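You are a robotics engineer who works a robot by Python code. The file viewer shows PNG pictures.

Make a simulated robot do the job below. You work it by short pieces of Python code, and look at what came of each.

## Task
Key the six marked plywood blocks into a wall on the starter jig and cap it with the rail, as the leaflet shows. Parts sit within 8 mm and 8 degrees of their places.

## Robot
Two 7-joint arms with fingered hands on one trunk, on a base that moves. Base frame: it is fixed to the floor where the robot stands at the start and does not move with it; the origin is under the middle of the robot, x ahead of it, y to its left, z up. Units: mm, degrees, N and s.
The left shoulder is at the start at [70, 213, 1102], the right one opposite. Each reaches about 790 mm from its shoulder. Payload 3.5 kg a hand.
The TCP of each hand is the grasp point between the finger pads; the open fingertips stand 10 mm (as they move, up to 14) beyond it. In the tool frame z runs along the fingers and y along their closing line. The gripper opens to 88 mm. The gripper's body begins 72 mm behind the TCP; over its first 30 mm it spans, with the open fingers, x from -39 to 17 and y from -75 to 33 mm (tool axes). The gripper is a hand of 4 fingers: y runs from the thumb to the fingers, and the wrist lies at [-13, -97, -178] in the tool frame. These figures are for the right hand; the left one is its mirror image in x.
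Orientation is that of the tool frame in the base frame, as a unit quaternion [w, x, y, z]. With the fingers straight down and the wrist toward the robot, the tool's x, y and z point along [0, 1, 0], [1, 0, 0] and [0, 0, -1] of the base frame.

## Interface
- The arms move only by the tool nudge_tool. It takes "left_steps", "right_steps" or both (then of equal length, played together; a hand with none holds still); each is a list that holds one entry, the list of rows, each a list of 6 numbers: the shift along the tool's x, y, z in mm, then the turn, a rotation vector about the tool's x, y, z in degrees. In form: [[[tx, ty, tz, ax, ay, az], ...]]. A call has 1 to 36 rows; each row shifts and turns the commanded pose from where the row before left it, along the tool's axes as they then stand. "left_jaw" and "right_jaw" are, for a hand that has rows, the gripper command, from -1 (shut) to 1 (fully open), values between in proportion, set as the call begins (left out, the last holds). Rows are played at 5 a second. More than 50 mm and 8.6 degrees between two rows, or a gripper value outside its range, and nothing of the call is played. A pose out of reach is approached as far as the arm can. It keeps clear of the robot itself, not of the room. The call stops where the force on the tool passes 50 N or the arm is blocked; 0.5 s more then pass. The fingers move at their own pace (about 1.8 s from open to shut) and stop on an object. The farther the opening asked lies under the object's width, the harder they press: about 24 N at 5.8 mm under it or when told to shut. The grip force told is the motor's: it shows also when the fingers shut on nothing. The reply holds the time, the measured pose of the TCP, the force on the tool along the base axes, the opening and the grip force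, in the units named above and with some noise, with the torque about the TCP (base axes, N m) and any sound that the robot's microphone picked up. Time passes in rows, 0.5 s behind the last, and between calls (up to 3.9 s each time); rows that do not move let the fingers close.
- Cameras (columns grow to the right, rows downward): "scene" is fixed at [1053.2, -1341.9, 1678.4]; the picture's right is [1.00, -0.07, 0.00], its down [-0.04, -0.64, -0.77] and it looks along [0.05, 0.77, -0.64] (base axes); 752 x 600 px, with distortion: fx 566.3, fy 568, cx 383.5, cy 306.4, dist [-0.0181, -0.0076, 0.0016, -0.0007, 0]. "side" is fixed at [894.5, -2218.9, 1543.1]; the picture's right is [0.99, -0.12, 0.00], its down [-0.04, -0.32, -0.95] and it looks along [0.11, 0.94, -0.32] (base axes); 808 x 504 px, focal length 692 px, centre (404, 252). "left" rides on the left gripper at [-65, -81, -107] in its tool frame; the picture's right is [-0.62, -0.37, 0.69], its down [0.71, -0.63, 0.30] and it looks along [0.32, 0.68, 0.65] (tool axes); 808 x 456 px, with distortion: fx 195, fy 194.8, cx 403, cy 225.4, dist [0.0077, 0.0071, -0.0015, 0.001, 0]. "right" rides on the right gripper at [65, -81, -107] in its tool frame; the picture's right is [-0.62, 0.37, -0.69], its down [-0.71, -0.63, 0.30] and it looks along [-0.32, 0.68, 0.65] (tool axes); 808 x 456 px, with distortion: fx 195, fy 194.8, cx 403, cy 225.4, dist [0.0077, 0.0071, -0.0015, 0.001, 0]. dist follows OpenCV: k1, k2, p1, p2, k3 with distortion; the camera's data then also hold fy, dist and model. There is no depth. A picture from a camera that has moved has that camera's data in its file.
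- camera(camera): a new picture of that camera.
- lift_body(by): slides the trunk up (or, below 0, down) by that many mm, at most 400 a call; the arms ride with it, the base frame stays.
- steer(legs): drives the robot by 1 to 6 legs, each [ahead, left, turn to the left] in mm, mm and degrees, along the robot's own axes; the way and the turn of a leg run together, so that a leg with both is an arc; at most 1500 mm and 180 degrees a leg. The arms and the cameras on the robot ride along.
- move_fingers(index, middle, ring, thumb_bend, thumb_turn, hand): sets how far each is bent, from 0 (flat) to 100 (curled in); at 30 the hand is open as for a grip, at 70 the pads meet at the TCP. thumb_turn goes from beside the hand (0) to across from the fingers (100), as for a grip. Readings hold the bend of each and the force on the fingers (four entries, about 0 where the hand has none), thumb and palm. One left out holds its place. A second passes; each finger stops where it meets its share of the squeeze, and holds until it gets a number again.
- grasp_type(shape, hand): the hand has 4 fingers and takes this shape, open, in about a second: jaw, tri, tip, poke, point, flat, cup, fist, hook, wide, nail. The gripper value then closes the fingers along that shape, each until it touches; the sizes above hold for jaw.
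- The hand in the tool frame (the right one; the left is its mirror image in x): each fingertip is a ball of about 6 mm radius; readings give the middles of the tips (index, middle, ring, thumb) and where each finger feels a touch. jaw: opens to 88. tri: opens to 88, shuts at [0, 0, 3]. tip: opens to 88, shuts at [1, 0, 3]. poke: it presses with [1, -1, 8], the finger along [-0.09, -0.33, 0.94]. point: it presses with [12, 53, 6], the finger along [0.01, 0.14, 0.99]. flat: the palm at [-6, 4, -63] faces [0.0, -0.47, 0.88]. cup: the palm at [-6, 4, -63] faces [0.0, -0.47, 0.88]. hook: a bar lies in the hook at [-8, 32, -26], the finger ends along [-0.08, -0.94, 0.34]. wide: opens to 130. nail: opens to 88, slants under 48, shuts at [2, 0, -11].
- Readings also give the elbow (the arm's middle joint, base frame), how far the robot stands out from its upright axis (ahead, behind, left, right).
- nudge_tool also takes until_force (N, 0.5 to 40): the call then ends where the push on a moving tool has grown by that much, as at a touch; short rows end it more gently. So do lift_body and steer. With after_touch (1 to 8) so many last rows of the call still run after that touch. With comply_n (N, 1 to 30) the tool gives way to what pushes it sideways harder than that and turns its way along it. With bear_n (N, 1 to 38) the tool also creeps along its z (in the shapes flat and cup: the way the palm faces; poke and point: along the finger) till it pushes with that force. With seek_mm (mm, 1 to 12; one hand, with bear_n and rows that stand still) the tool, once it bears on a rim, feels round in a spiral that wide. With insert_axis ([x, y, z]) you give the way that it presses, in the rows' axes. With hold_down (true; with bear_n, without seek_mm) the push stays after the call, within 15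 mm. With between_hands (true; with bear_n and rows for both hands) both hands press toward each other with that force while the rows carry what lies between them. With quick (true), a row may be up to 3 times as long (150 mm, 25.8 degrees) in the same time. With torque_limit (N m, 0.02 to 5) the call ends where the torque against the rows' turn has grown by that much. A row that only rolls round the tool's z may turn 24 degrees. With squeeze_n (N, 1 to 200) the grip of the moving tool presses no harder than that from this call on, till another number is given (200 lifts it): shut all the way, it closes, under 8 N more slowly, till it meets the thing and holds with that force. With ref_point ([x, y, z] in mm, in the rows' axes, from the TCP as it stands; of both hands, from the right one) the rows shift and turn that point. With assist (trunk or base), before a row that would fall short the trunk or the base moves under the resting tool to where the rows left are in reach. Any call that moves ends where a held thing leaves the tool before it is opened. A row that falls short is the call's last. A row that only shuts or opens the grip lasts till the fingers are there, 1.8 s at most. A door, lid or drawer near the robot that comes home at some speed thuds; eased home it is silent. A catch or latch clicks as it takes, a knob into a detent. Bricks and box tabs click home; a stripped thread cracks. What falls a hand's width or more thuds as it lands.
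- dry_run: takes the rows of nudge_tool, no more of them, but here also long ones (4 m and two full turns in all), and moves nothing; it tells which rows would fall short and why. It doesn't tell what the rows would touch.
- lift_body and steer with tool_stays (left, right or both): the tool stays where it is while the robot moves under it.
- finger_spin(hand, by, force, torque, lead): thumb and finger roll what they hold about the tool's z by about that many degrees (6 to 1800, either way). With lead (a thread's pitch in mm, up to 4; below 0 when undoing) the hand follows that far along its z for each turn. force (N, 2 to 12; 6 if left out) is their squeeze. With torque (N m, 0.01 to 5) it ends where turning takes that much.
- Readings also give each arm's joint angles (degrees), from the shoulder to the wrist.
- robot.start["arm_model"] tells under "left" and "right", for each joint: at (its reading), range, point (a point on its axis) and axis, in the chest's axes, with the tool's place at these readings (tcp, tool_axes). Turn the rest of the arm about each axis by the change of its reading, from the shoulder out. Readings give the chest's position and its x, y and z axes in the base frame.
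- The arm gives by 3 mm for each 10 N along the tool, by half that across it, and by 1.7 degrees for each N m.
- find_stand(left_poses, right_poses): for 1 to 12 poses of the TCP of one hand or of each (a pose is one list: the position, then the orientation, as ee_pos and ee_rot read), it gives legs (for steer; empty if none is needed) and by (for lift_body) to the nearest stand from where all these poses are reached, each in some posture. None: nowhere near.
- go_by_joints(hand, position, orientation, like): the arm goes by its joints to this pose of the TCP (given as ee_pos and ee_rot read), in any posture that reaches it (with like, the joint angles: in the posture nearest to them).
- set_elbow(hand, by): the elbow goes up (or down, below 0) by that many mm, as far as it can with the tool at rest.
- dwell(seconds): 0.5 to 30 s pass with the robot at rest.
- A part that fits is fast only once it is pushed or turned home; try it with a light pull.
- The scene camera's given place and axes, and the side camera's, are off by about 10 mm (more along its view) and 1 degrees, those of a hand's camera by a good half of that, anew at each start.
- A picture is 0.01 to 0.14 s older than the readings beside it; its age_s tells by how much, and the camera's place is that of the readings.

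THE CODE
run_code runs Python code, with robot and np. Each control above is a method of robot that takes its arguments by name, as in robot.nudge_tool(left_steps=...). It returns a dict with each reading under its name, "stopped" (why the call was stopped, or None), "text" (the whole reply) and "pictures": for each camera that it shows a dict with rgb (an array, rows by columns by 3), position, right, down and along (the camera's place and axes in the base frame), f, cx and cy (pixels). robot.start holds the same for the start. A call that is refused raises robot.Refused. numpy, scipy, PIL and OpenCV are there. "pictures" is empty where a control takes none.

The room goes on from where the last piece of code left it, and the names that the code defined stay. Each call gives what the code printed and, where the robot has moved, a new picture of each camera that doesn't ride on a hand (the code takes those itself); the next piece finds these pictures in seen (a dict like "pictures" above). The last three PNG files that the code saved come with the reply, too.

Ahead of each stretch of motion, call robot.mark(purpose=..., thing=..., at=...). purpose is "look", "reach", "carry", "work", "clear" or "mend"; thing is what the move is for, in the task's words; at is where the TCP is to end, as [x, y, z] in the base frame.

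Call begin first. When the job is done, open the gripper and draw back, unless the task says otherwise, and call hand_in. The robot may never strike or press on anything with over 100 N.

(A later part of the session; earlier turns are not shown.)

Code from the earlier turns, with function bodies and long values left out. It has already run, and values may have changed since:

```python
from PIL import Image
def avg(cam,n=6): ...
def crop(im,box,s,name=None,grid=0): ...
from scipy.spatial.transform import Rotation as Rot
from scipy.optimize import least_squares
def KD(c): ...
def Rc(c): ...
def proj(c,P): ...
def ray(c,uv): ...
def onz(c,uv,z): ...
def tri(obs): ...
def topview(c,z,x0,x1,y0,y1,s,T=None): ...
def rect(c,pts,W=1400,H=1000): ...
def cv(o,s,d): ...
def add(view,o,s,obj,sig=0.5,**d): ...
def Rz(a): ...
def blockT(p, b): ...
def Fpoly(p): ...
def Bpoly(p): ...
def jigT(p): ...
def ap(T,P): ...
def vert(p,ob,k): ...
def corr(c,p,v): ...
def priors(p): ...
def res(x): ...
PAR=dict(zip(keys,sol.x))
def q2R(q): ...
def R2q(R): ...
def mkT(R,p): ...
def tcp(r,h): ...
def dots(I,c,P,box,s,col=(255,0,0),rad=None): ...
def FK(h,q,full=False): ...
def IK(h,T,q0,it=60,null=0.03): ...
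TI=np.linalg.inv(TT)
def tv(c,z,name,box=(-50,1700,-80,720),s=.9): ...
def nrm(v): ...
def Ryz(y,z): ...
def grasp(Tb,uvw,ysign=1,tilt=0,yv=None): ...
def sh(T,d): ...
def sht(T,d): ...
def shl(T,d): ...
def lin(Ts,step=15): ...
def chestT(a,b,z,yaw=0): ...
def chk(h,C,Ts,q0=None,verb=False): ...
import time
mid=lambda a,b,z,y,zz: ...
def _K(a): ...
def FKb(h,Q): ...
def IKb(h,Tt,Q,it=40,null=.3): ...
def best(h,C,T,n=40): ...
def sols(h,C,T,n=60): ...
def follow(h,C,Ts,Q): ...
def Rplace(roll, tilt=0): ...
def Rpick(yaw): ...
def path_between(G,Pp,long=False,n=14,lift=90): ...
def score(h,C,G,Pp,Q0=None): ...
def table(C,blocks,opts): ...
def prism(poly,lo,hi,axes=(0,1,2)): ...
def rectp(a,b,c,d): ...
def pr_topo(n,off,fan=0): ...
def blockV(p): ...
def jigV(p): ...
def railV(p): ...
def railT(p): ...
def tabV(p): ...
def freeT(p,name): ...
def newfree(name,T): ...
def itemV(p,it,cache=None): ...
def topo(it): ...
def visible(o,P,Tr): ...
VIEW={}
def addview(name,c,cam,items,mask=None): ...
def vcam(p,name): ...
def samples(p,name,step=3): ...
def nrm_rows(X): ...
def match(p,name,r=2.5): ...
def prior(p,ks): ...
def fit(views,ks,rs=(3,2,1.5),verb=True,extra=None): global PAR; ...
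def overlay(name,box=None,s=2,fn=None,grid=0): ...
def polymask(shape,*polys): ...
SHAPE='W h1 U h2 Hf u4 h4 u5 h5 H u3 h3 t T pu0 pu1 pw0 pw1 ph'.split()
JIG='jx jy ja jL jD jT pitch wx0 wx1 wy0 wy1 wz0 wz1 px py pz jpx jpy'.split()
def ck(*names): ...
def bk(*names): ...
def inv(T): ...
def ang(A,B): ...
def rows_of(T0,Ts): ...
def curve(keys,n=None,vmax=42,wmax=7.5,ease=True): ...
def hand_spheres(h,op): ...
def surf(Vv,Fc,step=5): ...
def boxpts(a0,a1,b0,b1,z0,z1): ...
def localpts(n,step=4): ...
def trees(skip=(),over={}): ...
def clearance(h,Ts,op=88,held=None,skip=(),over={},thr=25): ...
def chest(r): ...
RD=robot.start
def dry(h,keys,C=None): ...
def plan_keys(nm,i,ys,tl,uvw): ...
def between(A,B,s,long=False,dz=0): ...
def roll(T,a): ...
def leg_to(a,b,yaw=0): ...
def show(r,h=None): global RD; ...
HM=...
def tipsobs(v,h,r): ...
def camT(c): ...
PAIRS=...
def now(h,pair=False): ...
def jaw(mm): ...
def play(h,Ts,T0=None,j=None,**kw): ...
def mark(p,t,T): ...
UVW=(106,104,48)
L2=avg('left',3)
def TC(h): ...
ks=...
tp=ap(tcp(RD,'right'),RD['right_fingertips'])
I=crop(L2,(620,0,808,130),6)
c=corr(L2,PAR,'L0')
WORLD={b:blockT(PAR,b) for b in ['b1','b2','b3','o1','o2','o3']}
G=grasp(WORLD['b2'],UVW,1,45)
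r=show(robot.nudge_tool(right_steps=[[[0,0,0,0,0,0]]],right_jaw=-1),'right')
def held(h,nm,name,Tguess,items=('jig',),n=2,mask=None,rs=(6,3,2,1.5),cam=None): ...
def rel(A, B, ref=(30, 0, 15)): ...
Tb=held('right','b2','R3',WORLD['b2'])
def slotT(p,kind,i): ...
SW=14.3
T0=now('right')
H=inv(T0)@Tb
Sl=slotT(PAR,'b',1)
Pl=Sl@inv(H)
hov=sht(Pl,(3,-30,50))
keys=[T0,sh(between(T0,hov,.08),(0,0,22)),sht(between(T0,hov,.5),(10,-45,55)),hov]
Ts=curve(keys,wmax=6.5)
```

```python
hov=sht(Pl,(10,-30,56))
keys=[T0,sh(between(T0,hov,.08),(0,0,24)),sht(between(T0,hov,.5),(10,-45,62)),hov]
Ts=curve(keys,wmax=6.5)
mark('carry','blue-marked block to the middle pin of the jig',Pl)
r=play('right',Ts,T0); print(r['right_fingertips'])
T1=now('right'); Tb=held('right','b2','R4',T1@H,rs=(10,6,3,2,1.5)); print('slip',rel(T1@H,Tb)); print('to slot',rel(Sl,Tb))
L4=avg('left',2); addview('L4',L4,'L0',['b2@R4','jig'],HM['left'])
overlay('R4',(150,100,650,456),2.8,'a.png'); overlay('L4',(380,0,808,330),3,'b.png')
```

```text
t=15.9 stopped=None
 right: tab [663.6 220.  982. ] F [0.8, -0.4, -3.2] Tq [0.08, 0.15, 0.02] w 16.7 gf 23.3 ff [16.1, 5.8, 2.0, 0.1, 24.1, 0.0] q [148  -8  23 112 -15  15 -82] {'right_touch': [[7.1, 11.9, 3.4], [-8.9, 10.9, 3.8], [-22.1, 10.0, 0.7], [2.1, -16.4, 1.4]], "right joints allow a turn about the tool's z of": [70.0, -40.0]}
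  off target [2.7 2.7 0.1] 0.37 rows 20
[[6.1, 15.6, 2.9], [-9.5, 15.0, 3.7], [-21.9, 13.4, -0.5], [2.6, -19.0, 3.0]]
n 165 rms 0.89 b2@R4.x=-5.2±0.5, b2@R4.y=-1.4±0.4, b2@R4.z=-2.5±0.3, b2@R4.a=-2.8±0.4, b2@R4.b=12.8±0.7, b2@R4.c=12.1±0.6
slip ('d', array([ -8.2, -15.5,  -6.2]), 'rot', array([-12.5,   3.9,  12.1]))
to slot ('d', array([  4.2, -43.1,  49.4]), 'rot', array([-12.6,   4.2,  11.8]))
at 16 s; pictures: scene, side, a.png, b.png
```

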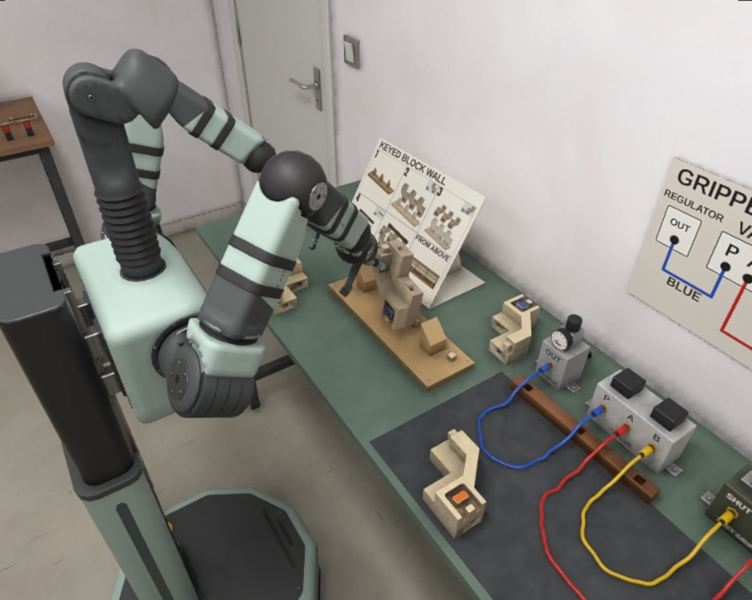

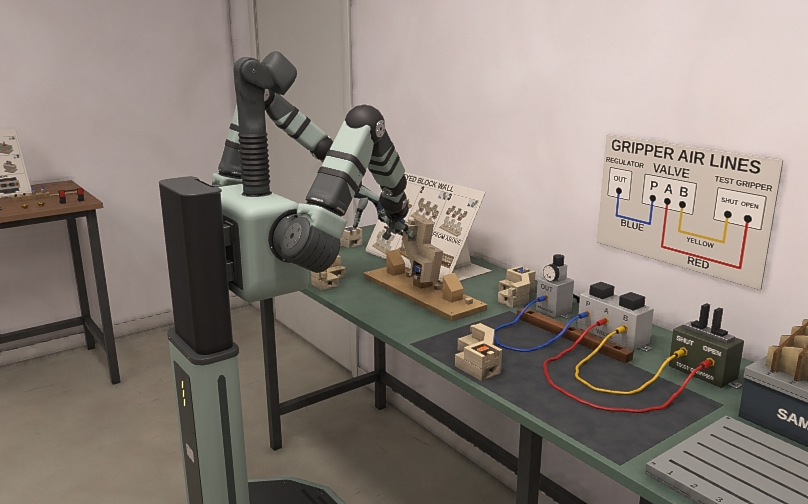

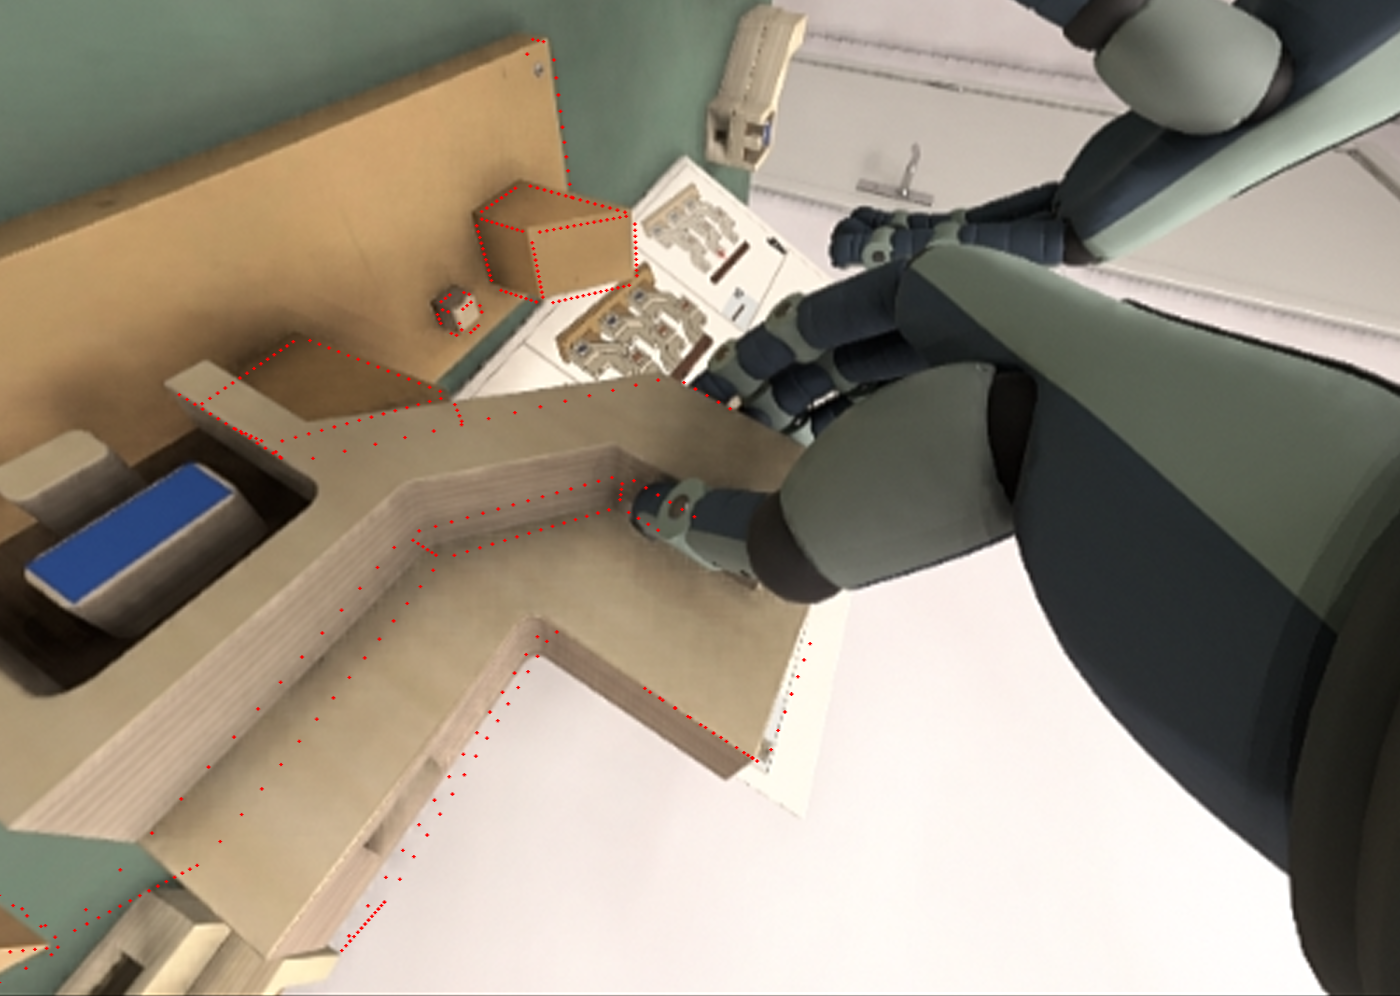

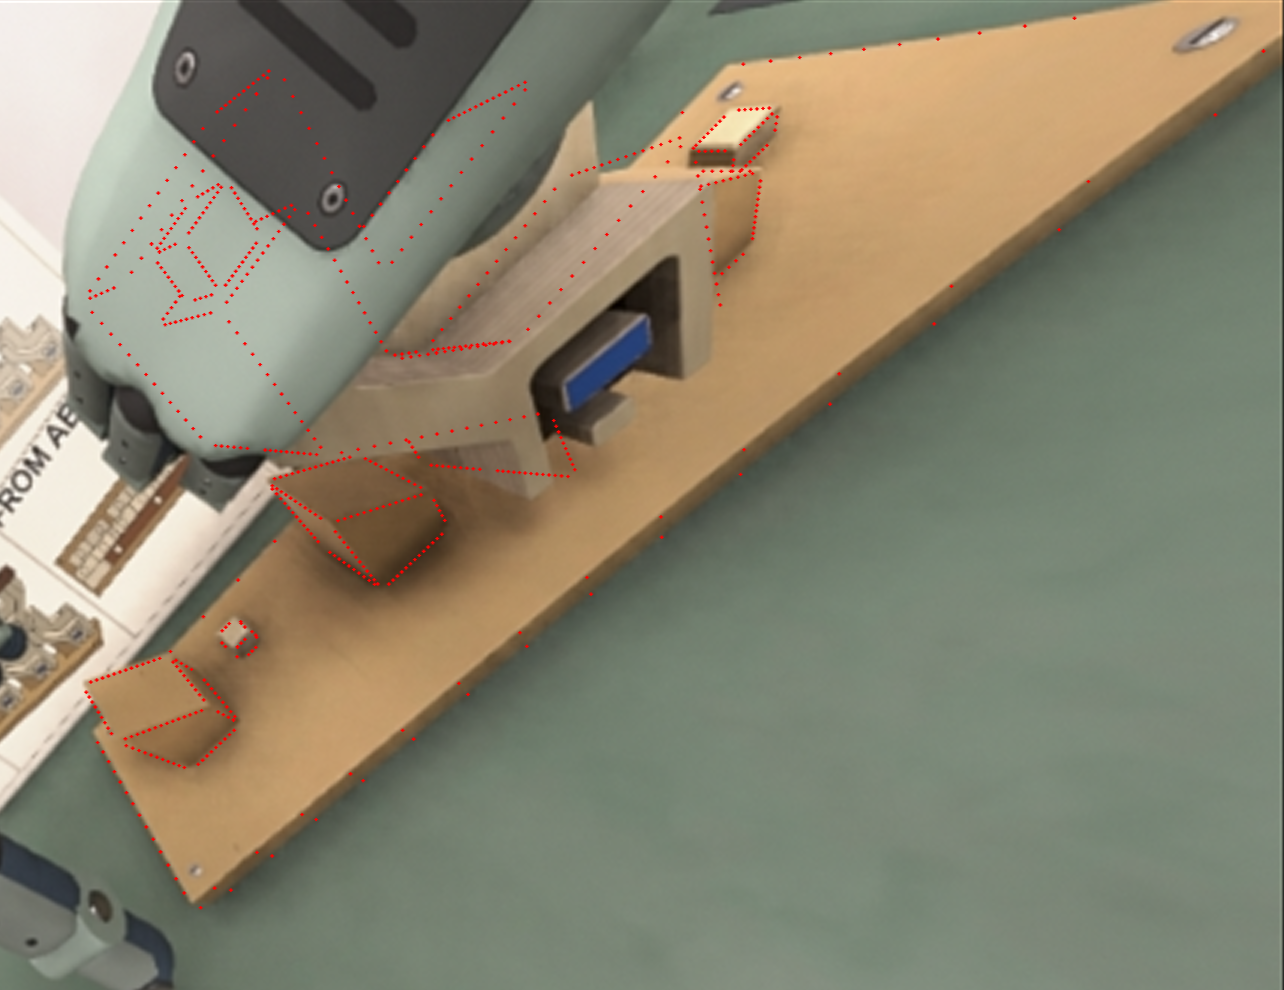

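```python
def vloc(k):
    p=PAR
    return [*Fpoly(p)[int(k[1])],p['T']] if k[0]=='F' else [*Bpoly(p)[int(k[1])],p['t'] if k[2]=='t' else 0]
def pnp(name,it,o,s,**d):
    d=cv(o,s,d); ks=ck(it+'.'); Pl_=np.array([vloc(k) for k in d]); uv=np.array(list(d.values())); c=vcam(PAR,name)
    def f(x):
        p=dict(PAR); p.update(zip(ks,x)); return (proj(c,ap(freeT(p,it),Pl_))-uv).ravel()
    so=least_squares(f,np.zeros(6)); PAR.update(zip(ks,so.x)); print('pnp rms',np.sqrt(np.mean(so.fun**2)))
pnp('R4','b2@R4',(150,100),2.8,F1=(207,360),F2=(310,421),F3=(668,375),F6=(614,447),F7=(412,482),F8=(8,826),B6t=(533,617),B5t=(757,760),B7t=(268,958),B5b=(728,779),B6b=(537,657))
fit(['R4'],ck('b2@R4.'),rs=(3,2,1.5)); Tb=freeT(PAR,'b2@R4'); print('slip',rel(T1@H,Tb)); print('to slot',rel(Sl,Tb))
print('slip in tool axes',T1[:3,:3].T@np.degrees(Rot.from_matrix(Tb[:3,:3]@(T1@H)[:3,:3].T).as_rotvec()),'TCP in block',ap(inv(Tb),T1[:3,3]),'was',inv(H)[:3,3])
overlay('R4',(100,100,600,456),2.8,'a.png'); overlay('L4',(380,0,808,330),3,'b.png')
S4=avg('scene',3); D4=avg('side',3); addview('S4',S4,'S0',['b2@R4','jig']); addview('D4',D4,'D0',['b2@R4','jig'])
Image.fromarray(np.hstack([overlay('S4',(340,220,480,380),5),overlay('D4',(370,195,490,355),5)])).save('c.png')
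```

```text
pnp rms 1.1667530847327432
n 267 rms 0.73 b2@R4.x=-6.9±0.2, b2@R4.y=-1.3±0.1, b2@R4.z=-7.2±0.1, b2@R4.a=0.9±0.2, b2@R4.b=7.5±0.2, b2@R4.c=-2.5±0.3
slip ('d', array([ -7.6, -15.3, -10.3]), 'rot', array([-6. ,  4.5, -2.5]))
to slot ('d', array([  4.8, -43. ,  45.4]), 'rot', array([-6.1,  4.8, -2.7]))
slip in tool axes [-1.5  6.1  4.9] TCP in block [107.  106.6  47.4] was [106.8 104.7  48. ]
at 16 s; pictures: a.png, b.png, c.png
```

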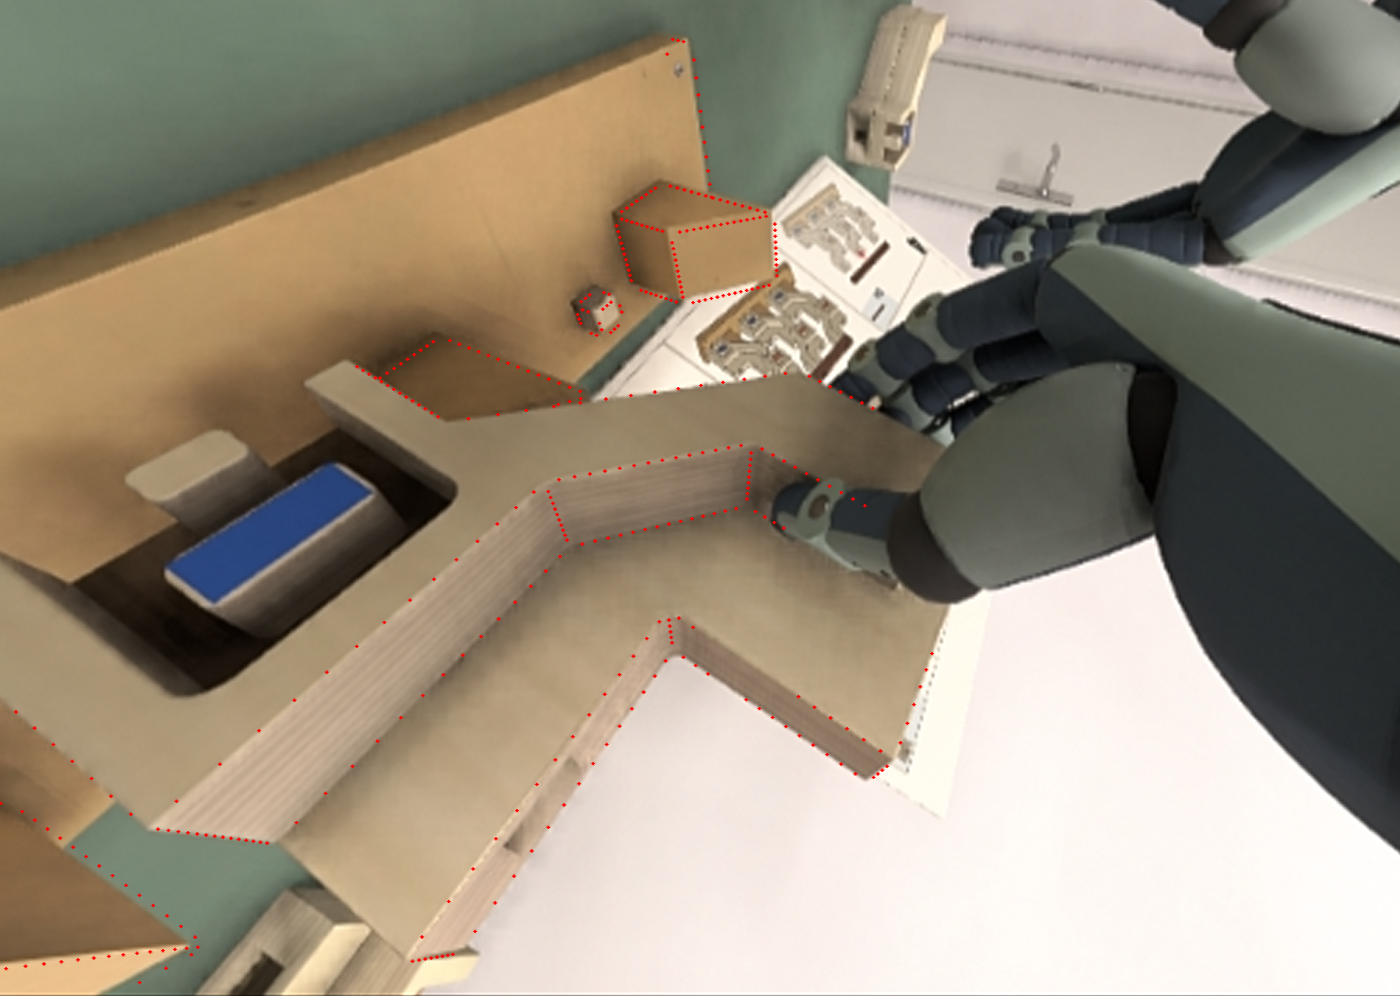

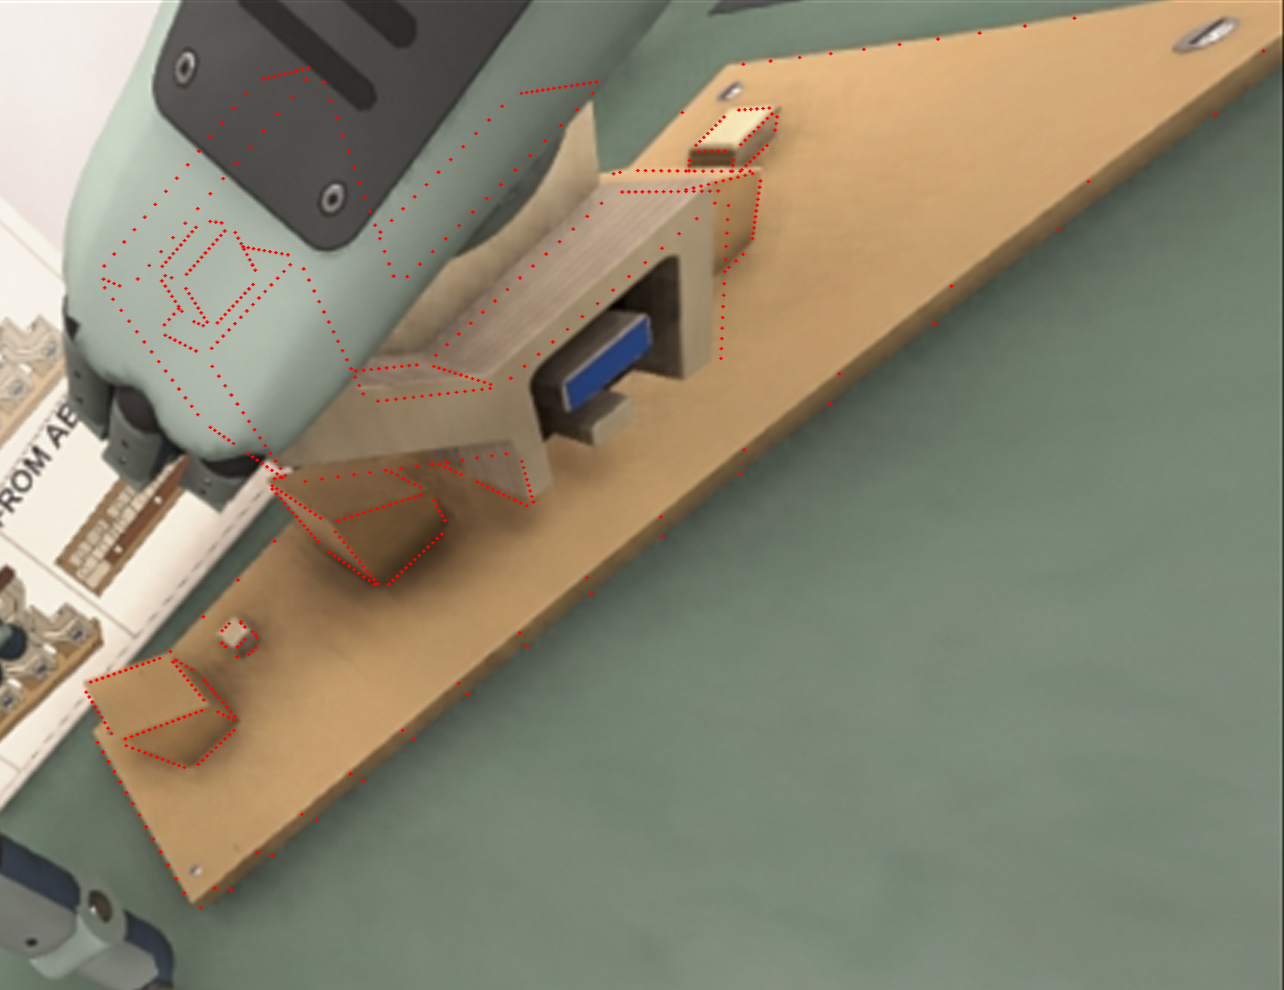

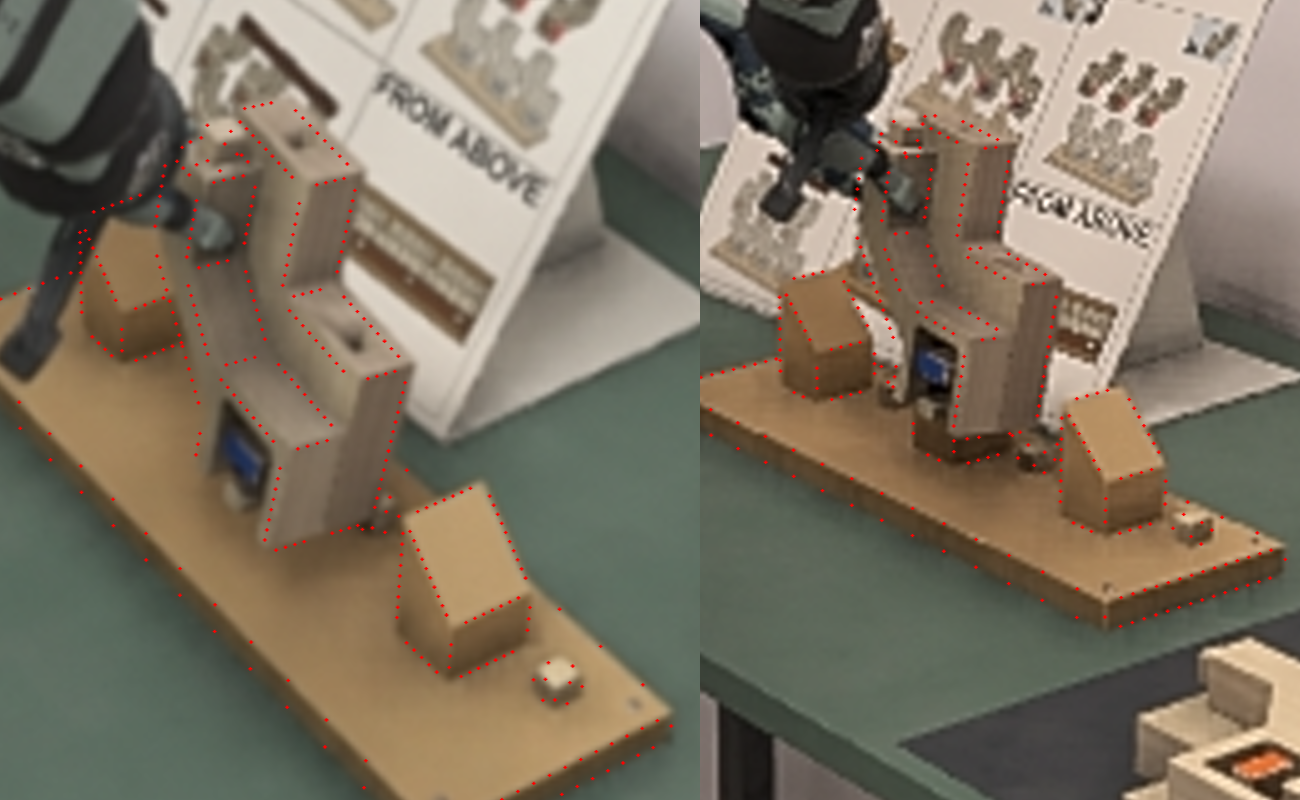

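```python
Tn=now('right'); print('crept',rel(T1,Tn,(0,0,0)))
R4=avg('right',3); L4=avg('left',3)
mL=np.maximum(HM['left'],polymask((456,808),[(430,0),(610,0),(575,45),(560,70),(530,92),(480,152),(455,172),(400,150),(395,70)]))
addview('R4',R4,'R0',['b2@R4','jig','b1','b3','o2'],HM['right']); addview('L4',L4,'L0',['b2@R4','jig'],mL)
VIEW['S4']['mask']=polymask((600,752),[(300,180),(378,232),(380,270),(360,280),(345,300),(300,300)]); VIEW['D4']['mask']=polymask((504,808),[(370,180),(408,215),(408,235),(380,245)])
fit(['R4','L4','S4','D4'],ck('b2@R4.','R4:','L4:'),rs=(5,3))
ks=SHAPE+JIG+['zt']+ck('S0','D0','L0','R0','L0:','R0:','L1:','R1:','R2:','R4:','L4:','b2@R4.')+bk('b1','b2','b3','o1','o2','o3')
VS=['S0','D0','L0','R0','L1','R1','R2','R4','L4','S4','D4']
t0=time.time(); fit(VS,ks,rs=(3,2,1.5),verb=2); print(time.time()-t0)
Sl=slotT(PAR,'b',1); Tb=freeT(PAR,'b2@R4'); print('to slot',rel(Sl,Tb))
overlay('R4',(100,0,600,456),2.6,'a.png'); overlay('L4',(380,0,808,330),3,'b.png')
```

```text
crept ('d', array([0., 0., 0.]), 'rot', array([0., 0., 0.]))
n 1272 rms 0.75 b2@R4.x=-4.3±0.2, b2@R4.y=0.0±0.1, b2@R4.z=-5.6±0.2, b2@R4.a=0.9±0.2, b2@R4.b=7.8±0.2, b2@R4.c=-2.2±0.3
n 6417 rms 0.49 W=59.8±0.1, h1=30.6±0.3, U=119.8±0.2, h2=86.2±0.4, Hf=134.9±0.3, u4=92.4±0.2, h4=88.9±0.3, u5=60.0±0.3, h5=58.7±0.3, H=148.8±0.3, u3=60.0±0.2, h3=89.0±0.3, t=28.7±0.2, T=58.4±0.2, pu0=99.0±0.2, pu1=113.7±0.2, pw0=36.5±0.3, pw1=51.4±0.2, ph=14.1±0.2, jx=999.8±0.4, jy=-194.9±0.5, ja=-59.8±0.1, jL=419.5±0.5, jD=129.9±0.4, jT=16.7±0.2, pitch=135.0±0.2, wx0=42.8±0.4, wx1=81.4±0.4, wy0=58.2±0.2, wy1=102.0±0.3, wz0=67.9±0.2, wz1=32.5±0.3, px=112.6±0.4, py=94.3±0.3, pz=12.7±0.3, jpx=14.9±0.4, jpy=15.4±0.4, zt=802.2±0.7, S0x=9.3±1.5, S0y=0.7±1.5, S0z=-20.2±1.1, S0a=-0.4±0.1, S0b=-0.1±0.1, S0c=0.9±0.1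, D0x=-0.7±2.7, D0y=-6.2±2.3, D0z=5.6±2.4, D0a=-0.4±0.1, D0b=0.1±0.1, D0c=-0.1±0.1, L0x=5.9±0.7, L0y=3.9±0.6, L0z=-0.5±0.8, L0a=-0.1±0.1, L0b=-0.5±0.1, L0c=0.7±0.1, R0x=-3.7±0.6, R0y=0.8±0.5, R0z=4.5±0.6, R0a=-0.1±0.1, R0b=-0.6±0.1, R0c=-0.1±0.1, L0:x=0.0±0.6, L0:y=-0.1±0.6, L0:z=0.1±0.6, L0:a=0.0±0.1, L0:b=0.0±0.1, L0:c=0.0±0.1, R0:x=-0.2±0.6, R0:y=-0.3±0.6, R0:z=0.1±0.5, R0:a=0.0±0.1, R0:b=-0.0±0.1, R0:c=0.0±0.1, L1:x=0.3±0.5, L1:y=-0.6±0.5, L1:z=-0.1±0.5, L1:a=-0.0±0.1, L1:b=-0.0±0.1, L1:c=-0.0±0.1, R1:x=-0.7±0.5, R1:y=-0.3±0.5, R1:z=-0.7±0.5, R1:a=0.0±0.1, R1:b=0.0±0.1, R1:c=0.1±0.1, R2:x=0.7±0.5, R2:y=-0.3±0.5, R2:z=0.4±0.4, R2:a=0.1±0.1, R2:b=-0.0±0.1, R2:c=0.0±0.1, R4:x=0.1±0.5, R4:y=0.9±0.6, R4:z=0.3±0.4, R4:a=-0.1±0.1, R4:b=-0.0±0.1, R4:c=-0.1±0.1, L4:x=-0.1±0.5, L4:y=0.8±0.5, L4:z=-0.0±0.5, L4:a=0.0±0.1, L4:b=-0.0±0.1, L4:c=0.0±0.1, b2@R4.x=-4.1±0.4, b2@R4.y=-0.2±0.4, b2@R4.z=-7.5±0.7, b2@R4.a=0.9±0.2, b2@R4.b=7.9±0.2, b2@R4.c=-2.1±0.3, b1x=1017.6±0.6, b1y=142.0±0.8, b1a=121.7±0.3, b2x=939.1±0.3, b2y=-406.3±0.4, b2a=-58.9±0.1, b3x=1466.2±0.6, b3y=-309.0±0.5, b3a=-150.3±0.2, o1x=777.1±0.5, o1y=-85.7±0.4, o1a=106.9±0.2, o2x=903.9±0.4, o2y=-101.6±0.5, o2a=-60.8±0.1, o3x=1218.2±0.5, o3y=-882.4±0.6, o3a=120.1±0.2
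42.71107745170593
to slot ('d', array([  4.8, -40.1,  46.9]), 'rot', array([-6.5,  5. , -2.4]))
at 16 s; pictures: a.png, b.png
```

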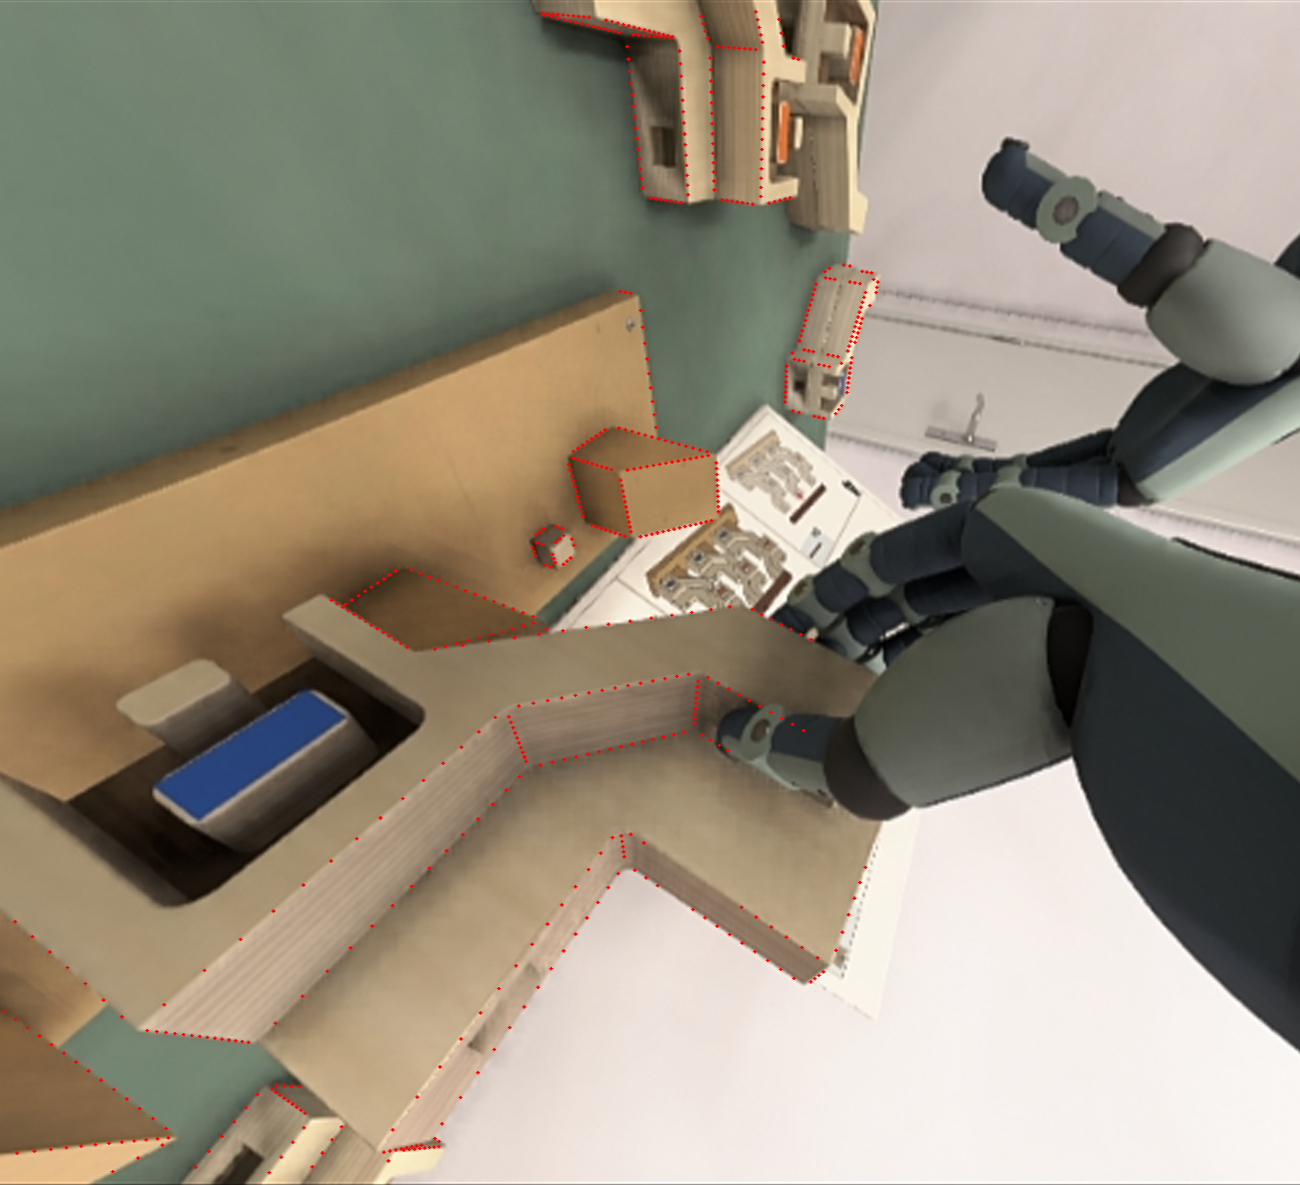

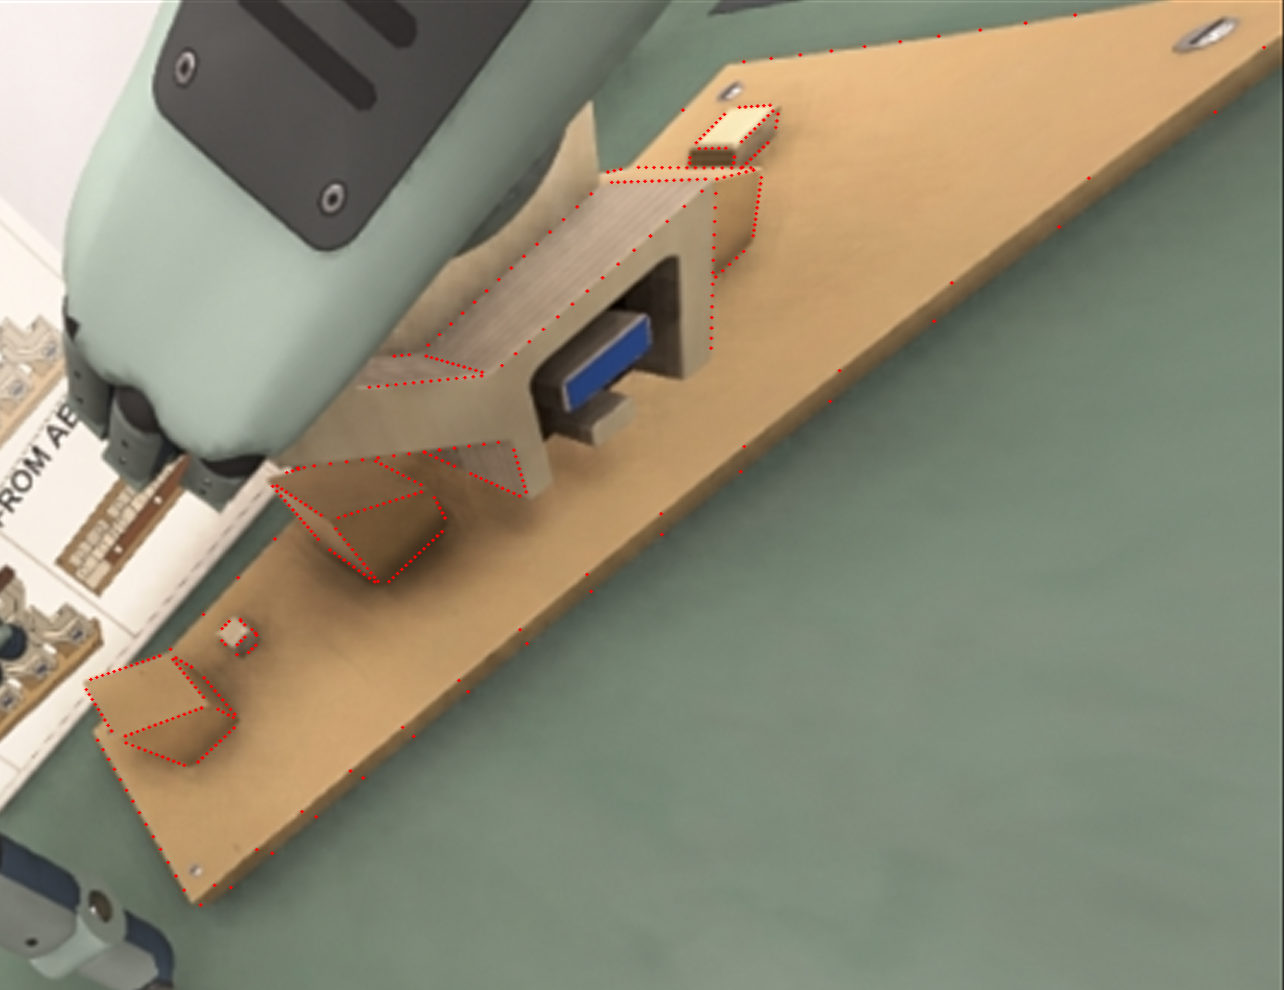

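```python
def refit(h,nm,name,Tguess,items=('jig',),rs=(5,3,2,1.5),n=2,others=(),pic=True):
    c=avg(h,n); it=nm+'@'+name; newfree(it,Tguess)
    addview(name,c,'R0' if h=='right' else 'L0',[it]+list(items),HM[h]); vs=[name]; kk=ck(it+'.',name+':')
    for cam,mask,its in others:
        nn=name+cam[:2]; addview(nn,avg(cam,n),{'left':'L0','right':'R0','scene':'S0','side':'D0'}[cam],[it]+list(its),mask); vs.append(nn)
        if cam in('left','right'): kk+=ck(nn+':')
    if len(rs)>2: fit([name],kk[:6],rs=rs[:2],verb=False)
    fit(vs,kk,rs=rs[-2:]); return freeT(PAR,it)
T0=now('right'); H=inv(T0)@Tb; Pl=Sl@inv(H); hov=sht(Pl,(2,0,18))
Ts=curve([T0,sht(between(T0,hov,.55),(2,3,8)),hov],vmax=14,wmax=3); clearance('right',Ts,op=27,held=('b2',H),thr=15)
r=play('right',Ts,T0)
T1=now('right'); Tb=refit('right','b2','R5',T1@H,('jig','o2','b1'),others=[('left',mL,['jig'])]); print('slip',rel(T1@H,Tb)); print('to slot',rel(Sl,Tb))
overlay('R5',(100,0,600,456),2.2,'a.png'); overlay('R5le',(380,0,808,330),2.5,'b.png')
```

```text
('held', 'jig') 1:12 2:8 3:5 4:4 5:3
t=17.6 stopped=None
 right: tab [650.6 244.2 944.2] F [0.0, 0.0, -2.5] Tq [0.11, 0.14, 0.01] w 17.5 gf 24.2 ff [15.7, 6.7, 2.2, 0.0, 24.5, 0.1] q [139 -11  24 106 -11  22 -90] {'right_touch': [[7.4, 12.1, 2.4], [-8.3, 11.3, 2.7], [-21.9, 10.3, 0.1], [1.0, -15.7, 1.8]], "right joints allow a turn about the tool's z of": [120.0, -20.0]}
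  off target [-2.3  0.8  1.5] 0.05 rows 6
n 670 rms 0.55 b2@R5.x=0.7±0.2, b2@R5.y=-1.9±0.3, b2@R5.z=-0.2±0.3, b2@R5.a=-1.2±0.2, b2@R5.b=0.4±0.2, b2@R5.c=0.9±0.3
slip ('d', array([ 2.8, -1.1,  0. ]), 'rot', array([-1. , -0.8,  0.9]))
to slot ('d', array([ 2.6, -0.4, 19.5]), 'rot', array([-1. , -0.9,  0.9]))
at 18 s; pictures: scene, side, a.png, b.png
```

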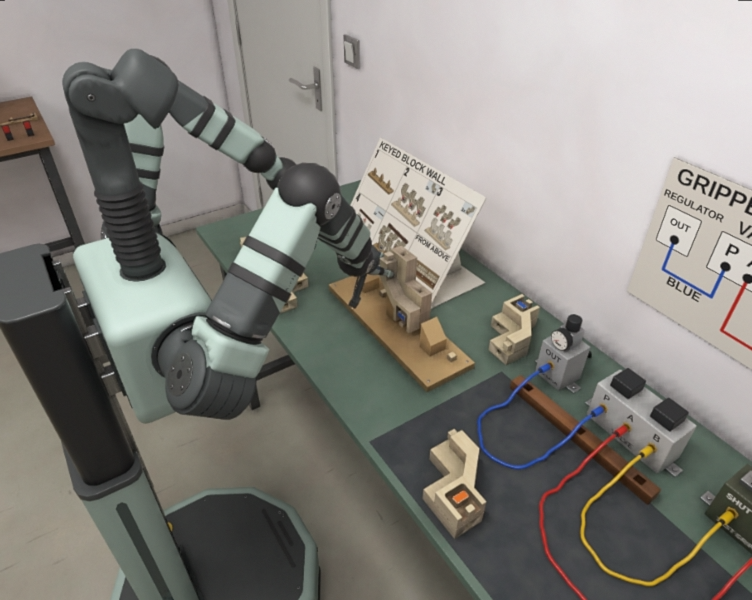

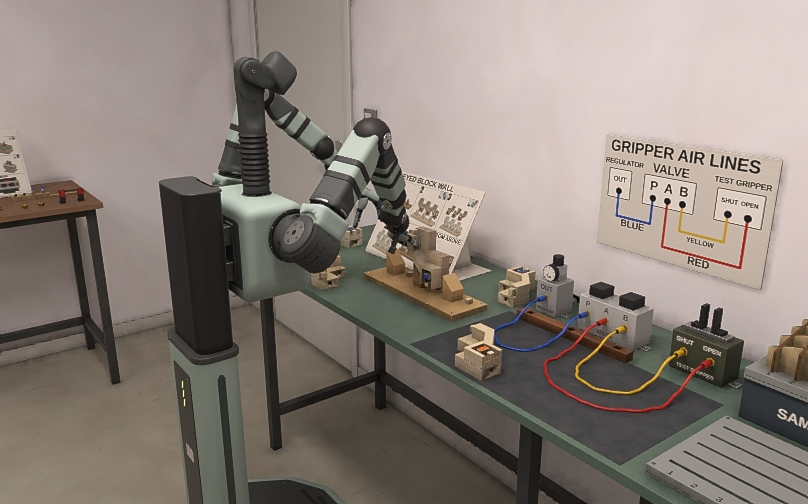

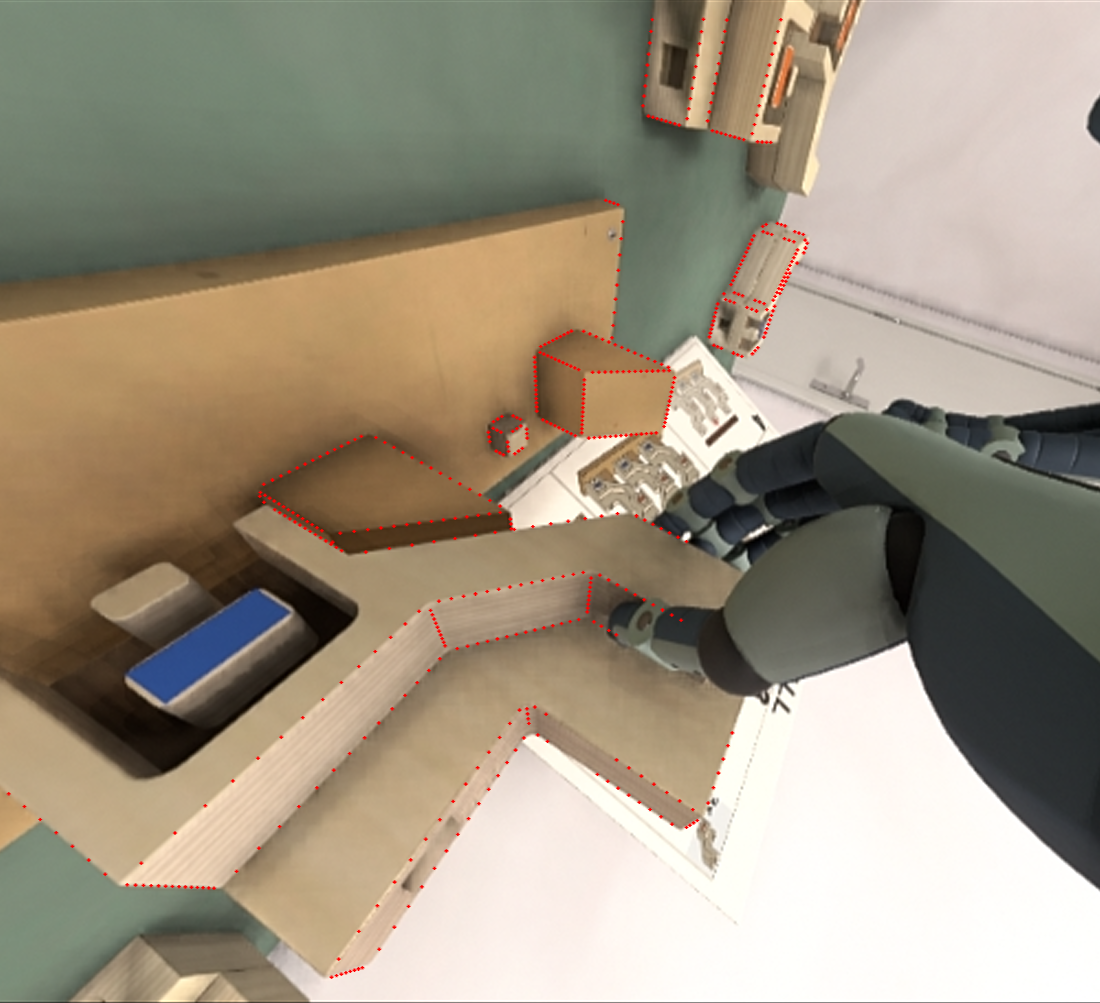

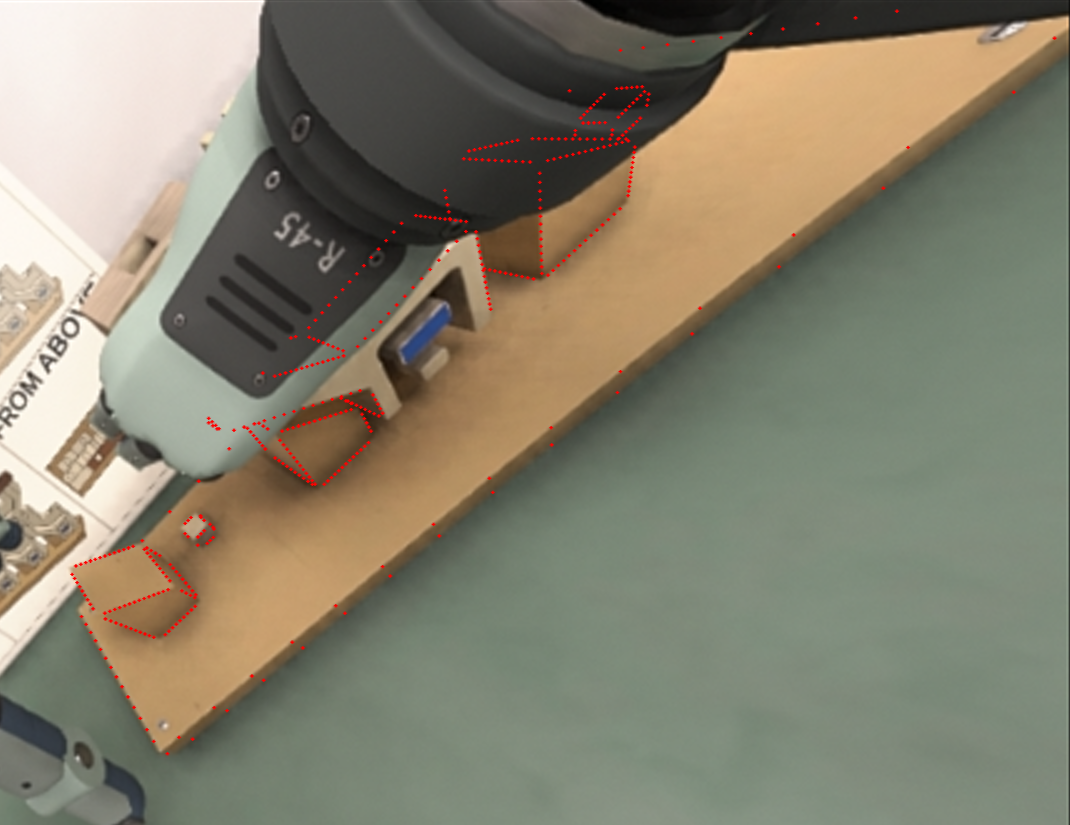

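```python
T0=now('right'); H=inv(T0)@Tb; Pl=Sl@inv(H)
Ts=[sht(Pl,(1,0,14))]+[sht(Pl,(.3,0,z)) for z in (10,6,3,0,-2,-4,-6)]
mark('work','blue-marked block pressed onto the middle pin',Pl)
r=play('right',Ts,T0,until_force=11); print(r['text'][:400])
T1=now('right'); Tb=refit('right','b2','R6',Sl,('jig','o2','b1'),others=[('scene',None,['jig'])]); print('slip',rel(T1@H,Tb)); print('to slot',rel(Sl,Tb))
overlay('R6',(100,0,600,456),2.2,'a.png'); overlay('R6sc',(340,220,480,380),6,'b.png')
```

```text
t=19.3 stopped=stopped in row 6 (right hand): the force on the tool changed by as much as was asked; the commanded pose now lies on the row's line, as far along as the tool got
 right: tab [646.6 242.6 932.9] F [-1.5, 1.6, -0.5] Tq [0.12, 0.15, -0.03] w 18.1 gf 23.6 ff [15.3, 7.5, 3.5, 0.1, 24.3, 0.0] q [136 -10  27 107  -8  25 -92] {'right_touch': [[6.1, 12.0, 3.1], [-9.4, 12.0, 3.3], [-22.9, 11.9, -1.0], [-0.6, -15.2, 2.3]], "right joints allow a turn about the tool's z of": [120.0, -20.0], 'stopped in row 6 (right hand)': "the force on the tool changed by as much as was asked; the commanded pose now lies on the row's line, as far along as the tool got"}
  off target [-2.9 -2.9 13.7] 0.37 rows 8
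clock: 19.3
left_ee_pos: [1018.8, -269.0, 997.9]
left_ee_rot: [-0.001, 0.501, 0.866, -0.001]
left_force: [0.5, -0.7, 0.1]
left_torque: [-0.03, 0.02, -0.02]
left_grip_width: 87.4
left_gripper_force: 0.1
left_shape: jaw
left_bend: [30.0, 30.0, 30.0, 30.0, 97.0]
left_finger forces: [0.0, 0.0, 0.1, 0.0, 0.0, 0.1]
left_fingertips: [[-4.8, 48.5, 2.1], [8.9, 49.8, 3.5], [22.8, 50.6, 0.0], [-0.2, -50.3, 0
n 523 rms 0.57 b2@R6.x=3.3±0.4, b2@R6.y=2.2±0.4, b2@R6.z=-2.5±0.5, b2@R6.a=-4.4±0.4, b2@R6.b=1.7±0.4, b2@R6.c=-2.8±0.5
slip ('d', array([ 7. ,  0.1, -9.1]), 'rot', array([-3.8, -3.2, -3.1]))
to slot ('d', array([ 3.9, -2.1, -1.6]), 'rot', array([-3.7, -3. , -2.8]))
at 19 s; pictures: scene, side, a.png, b.png
```

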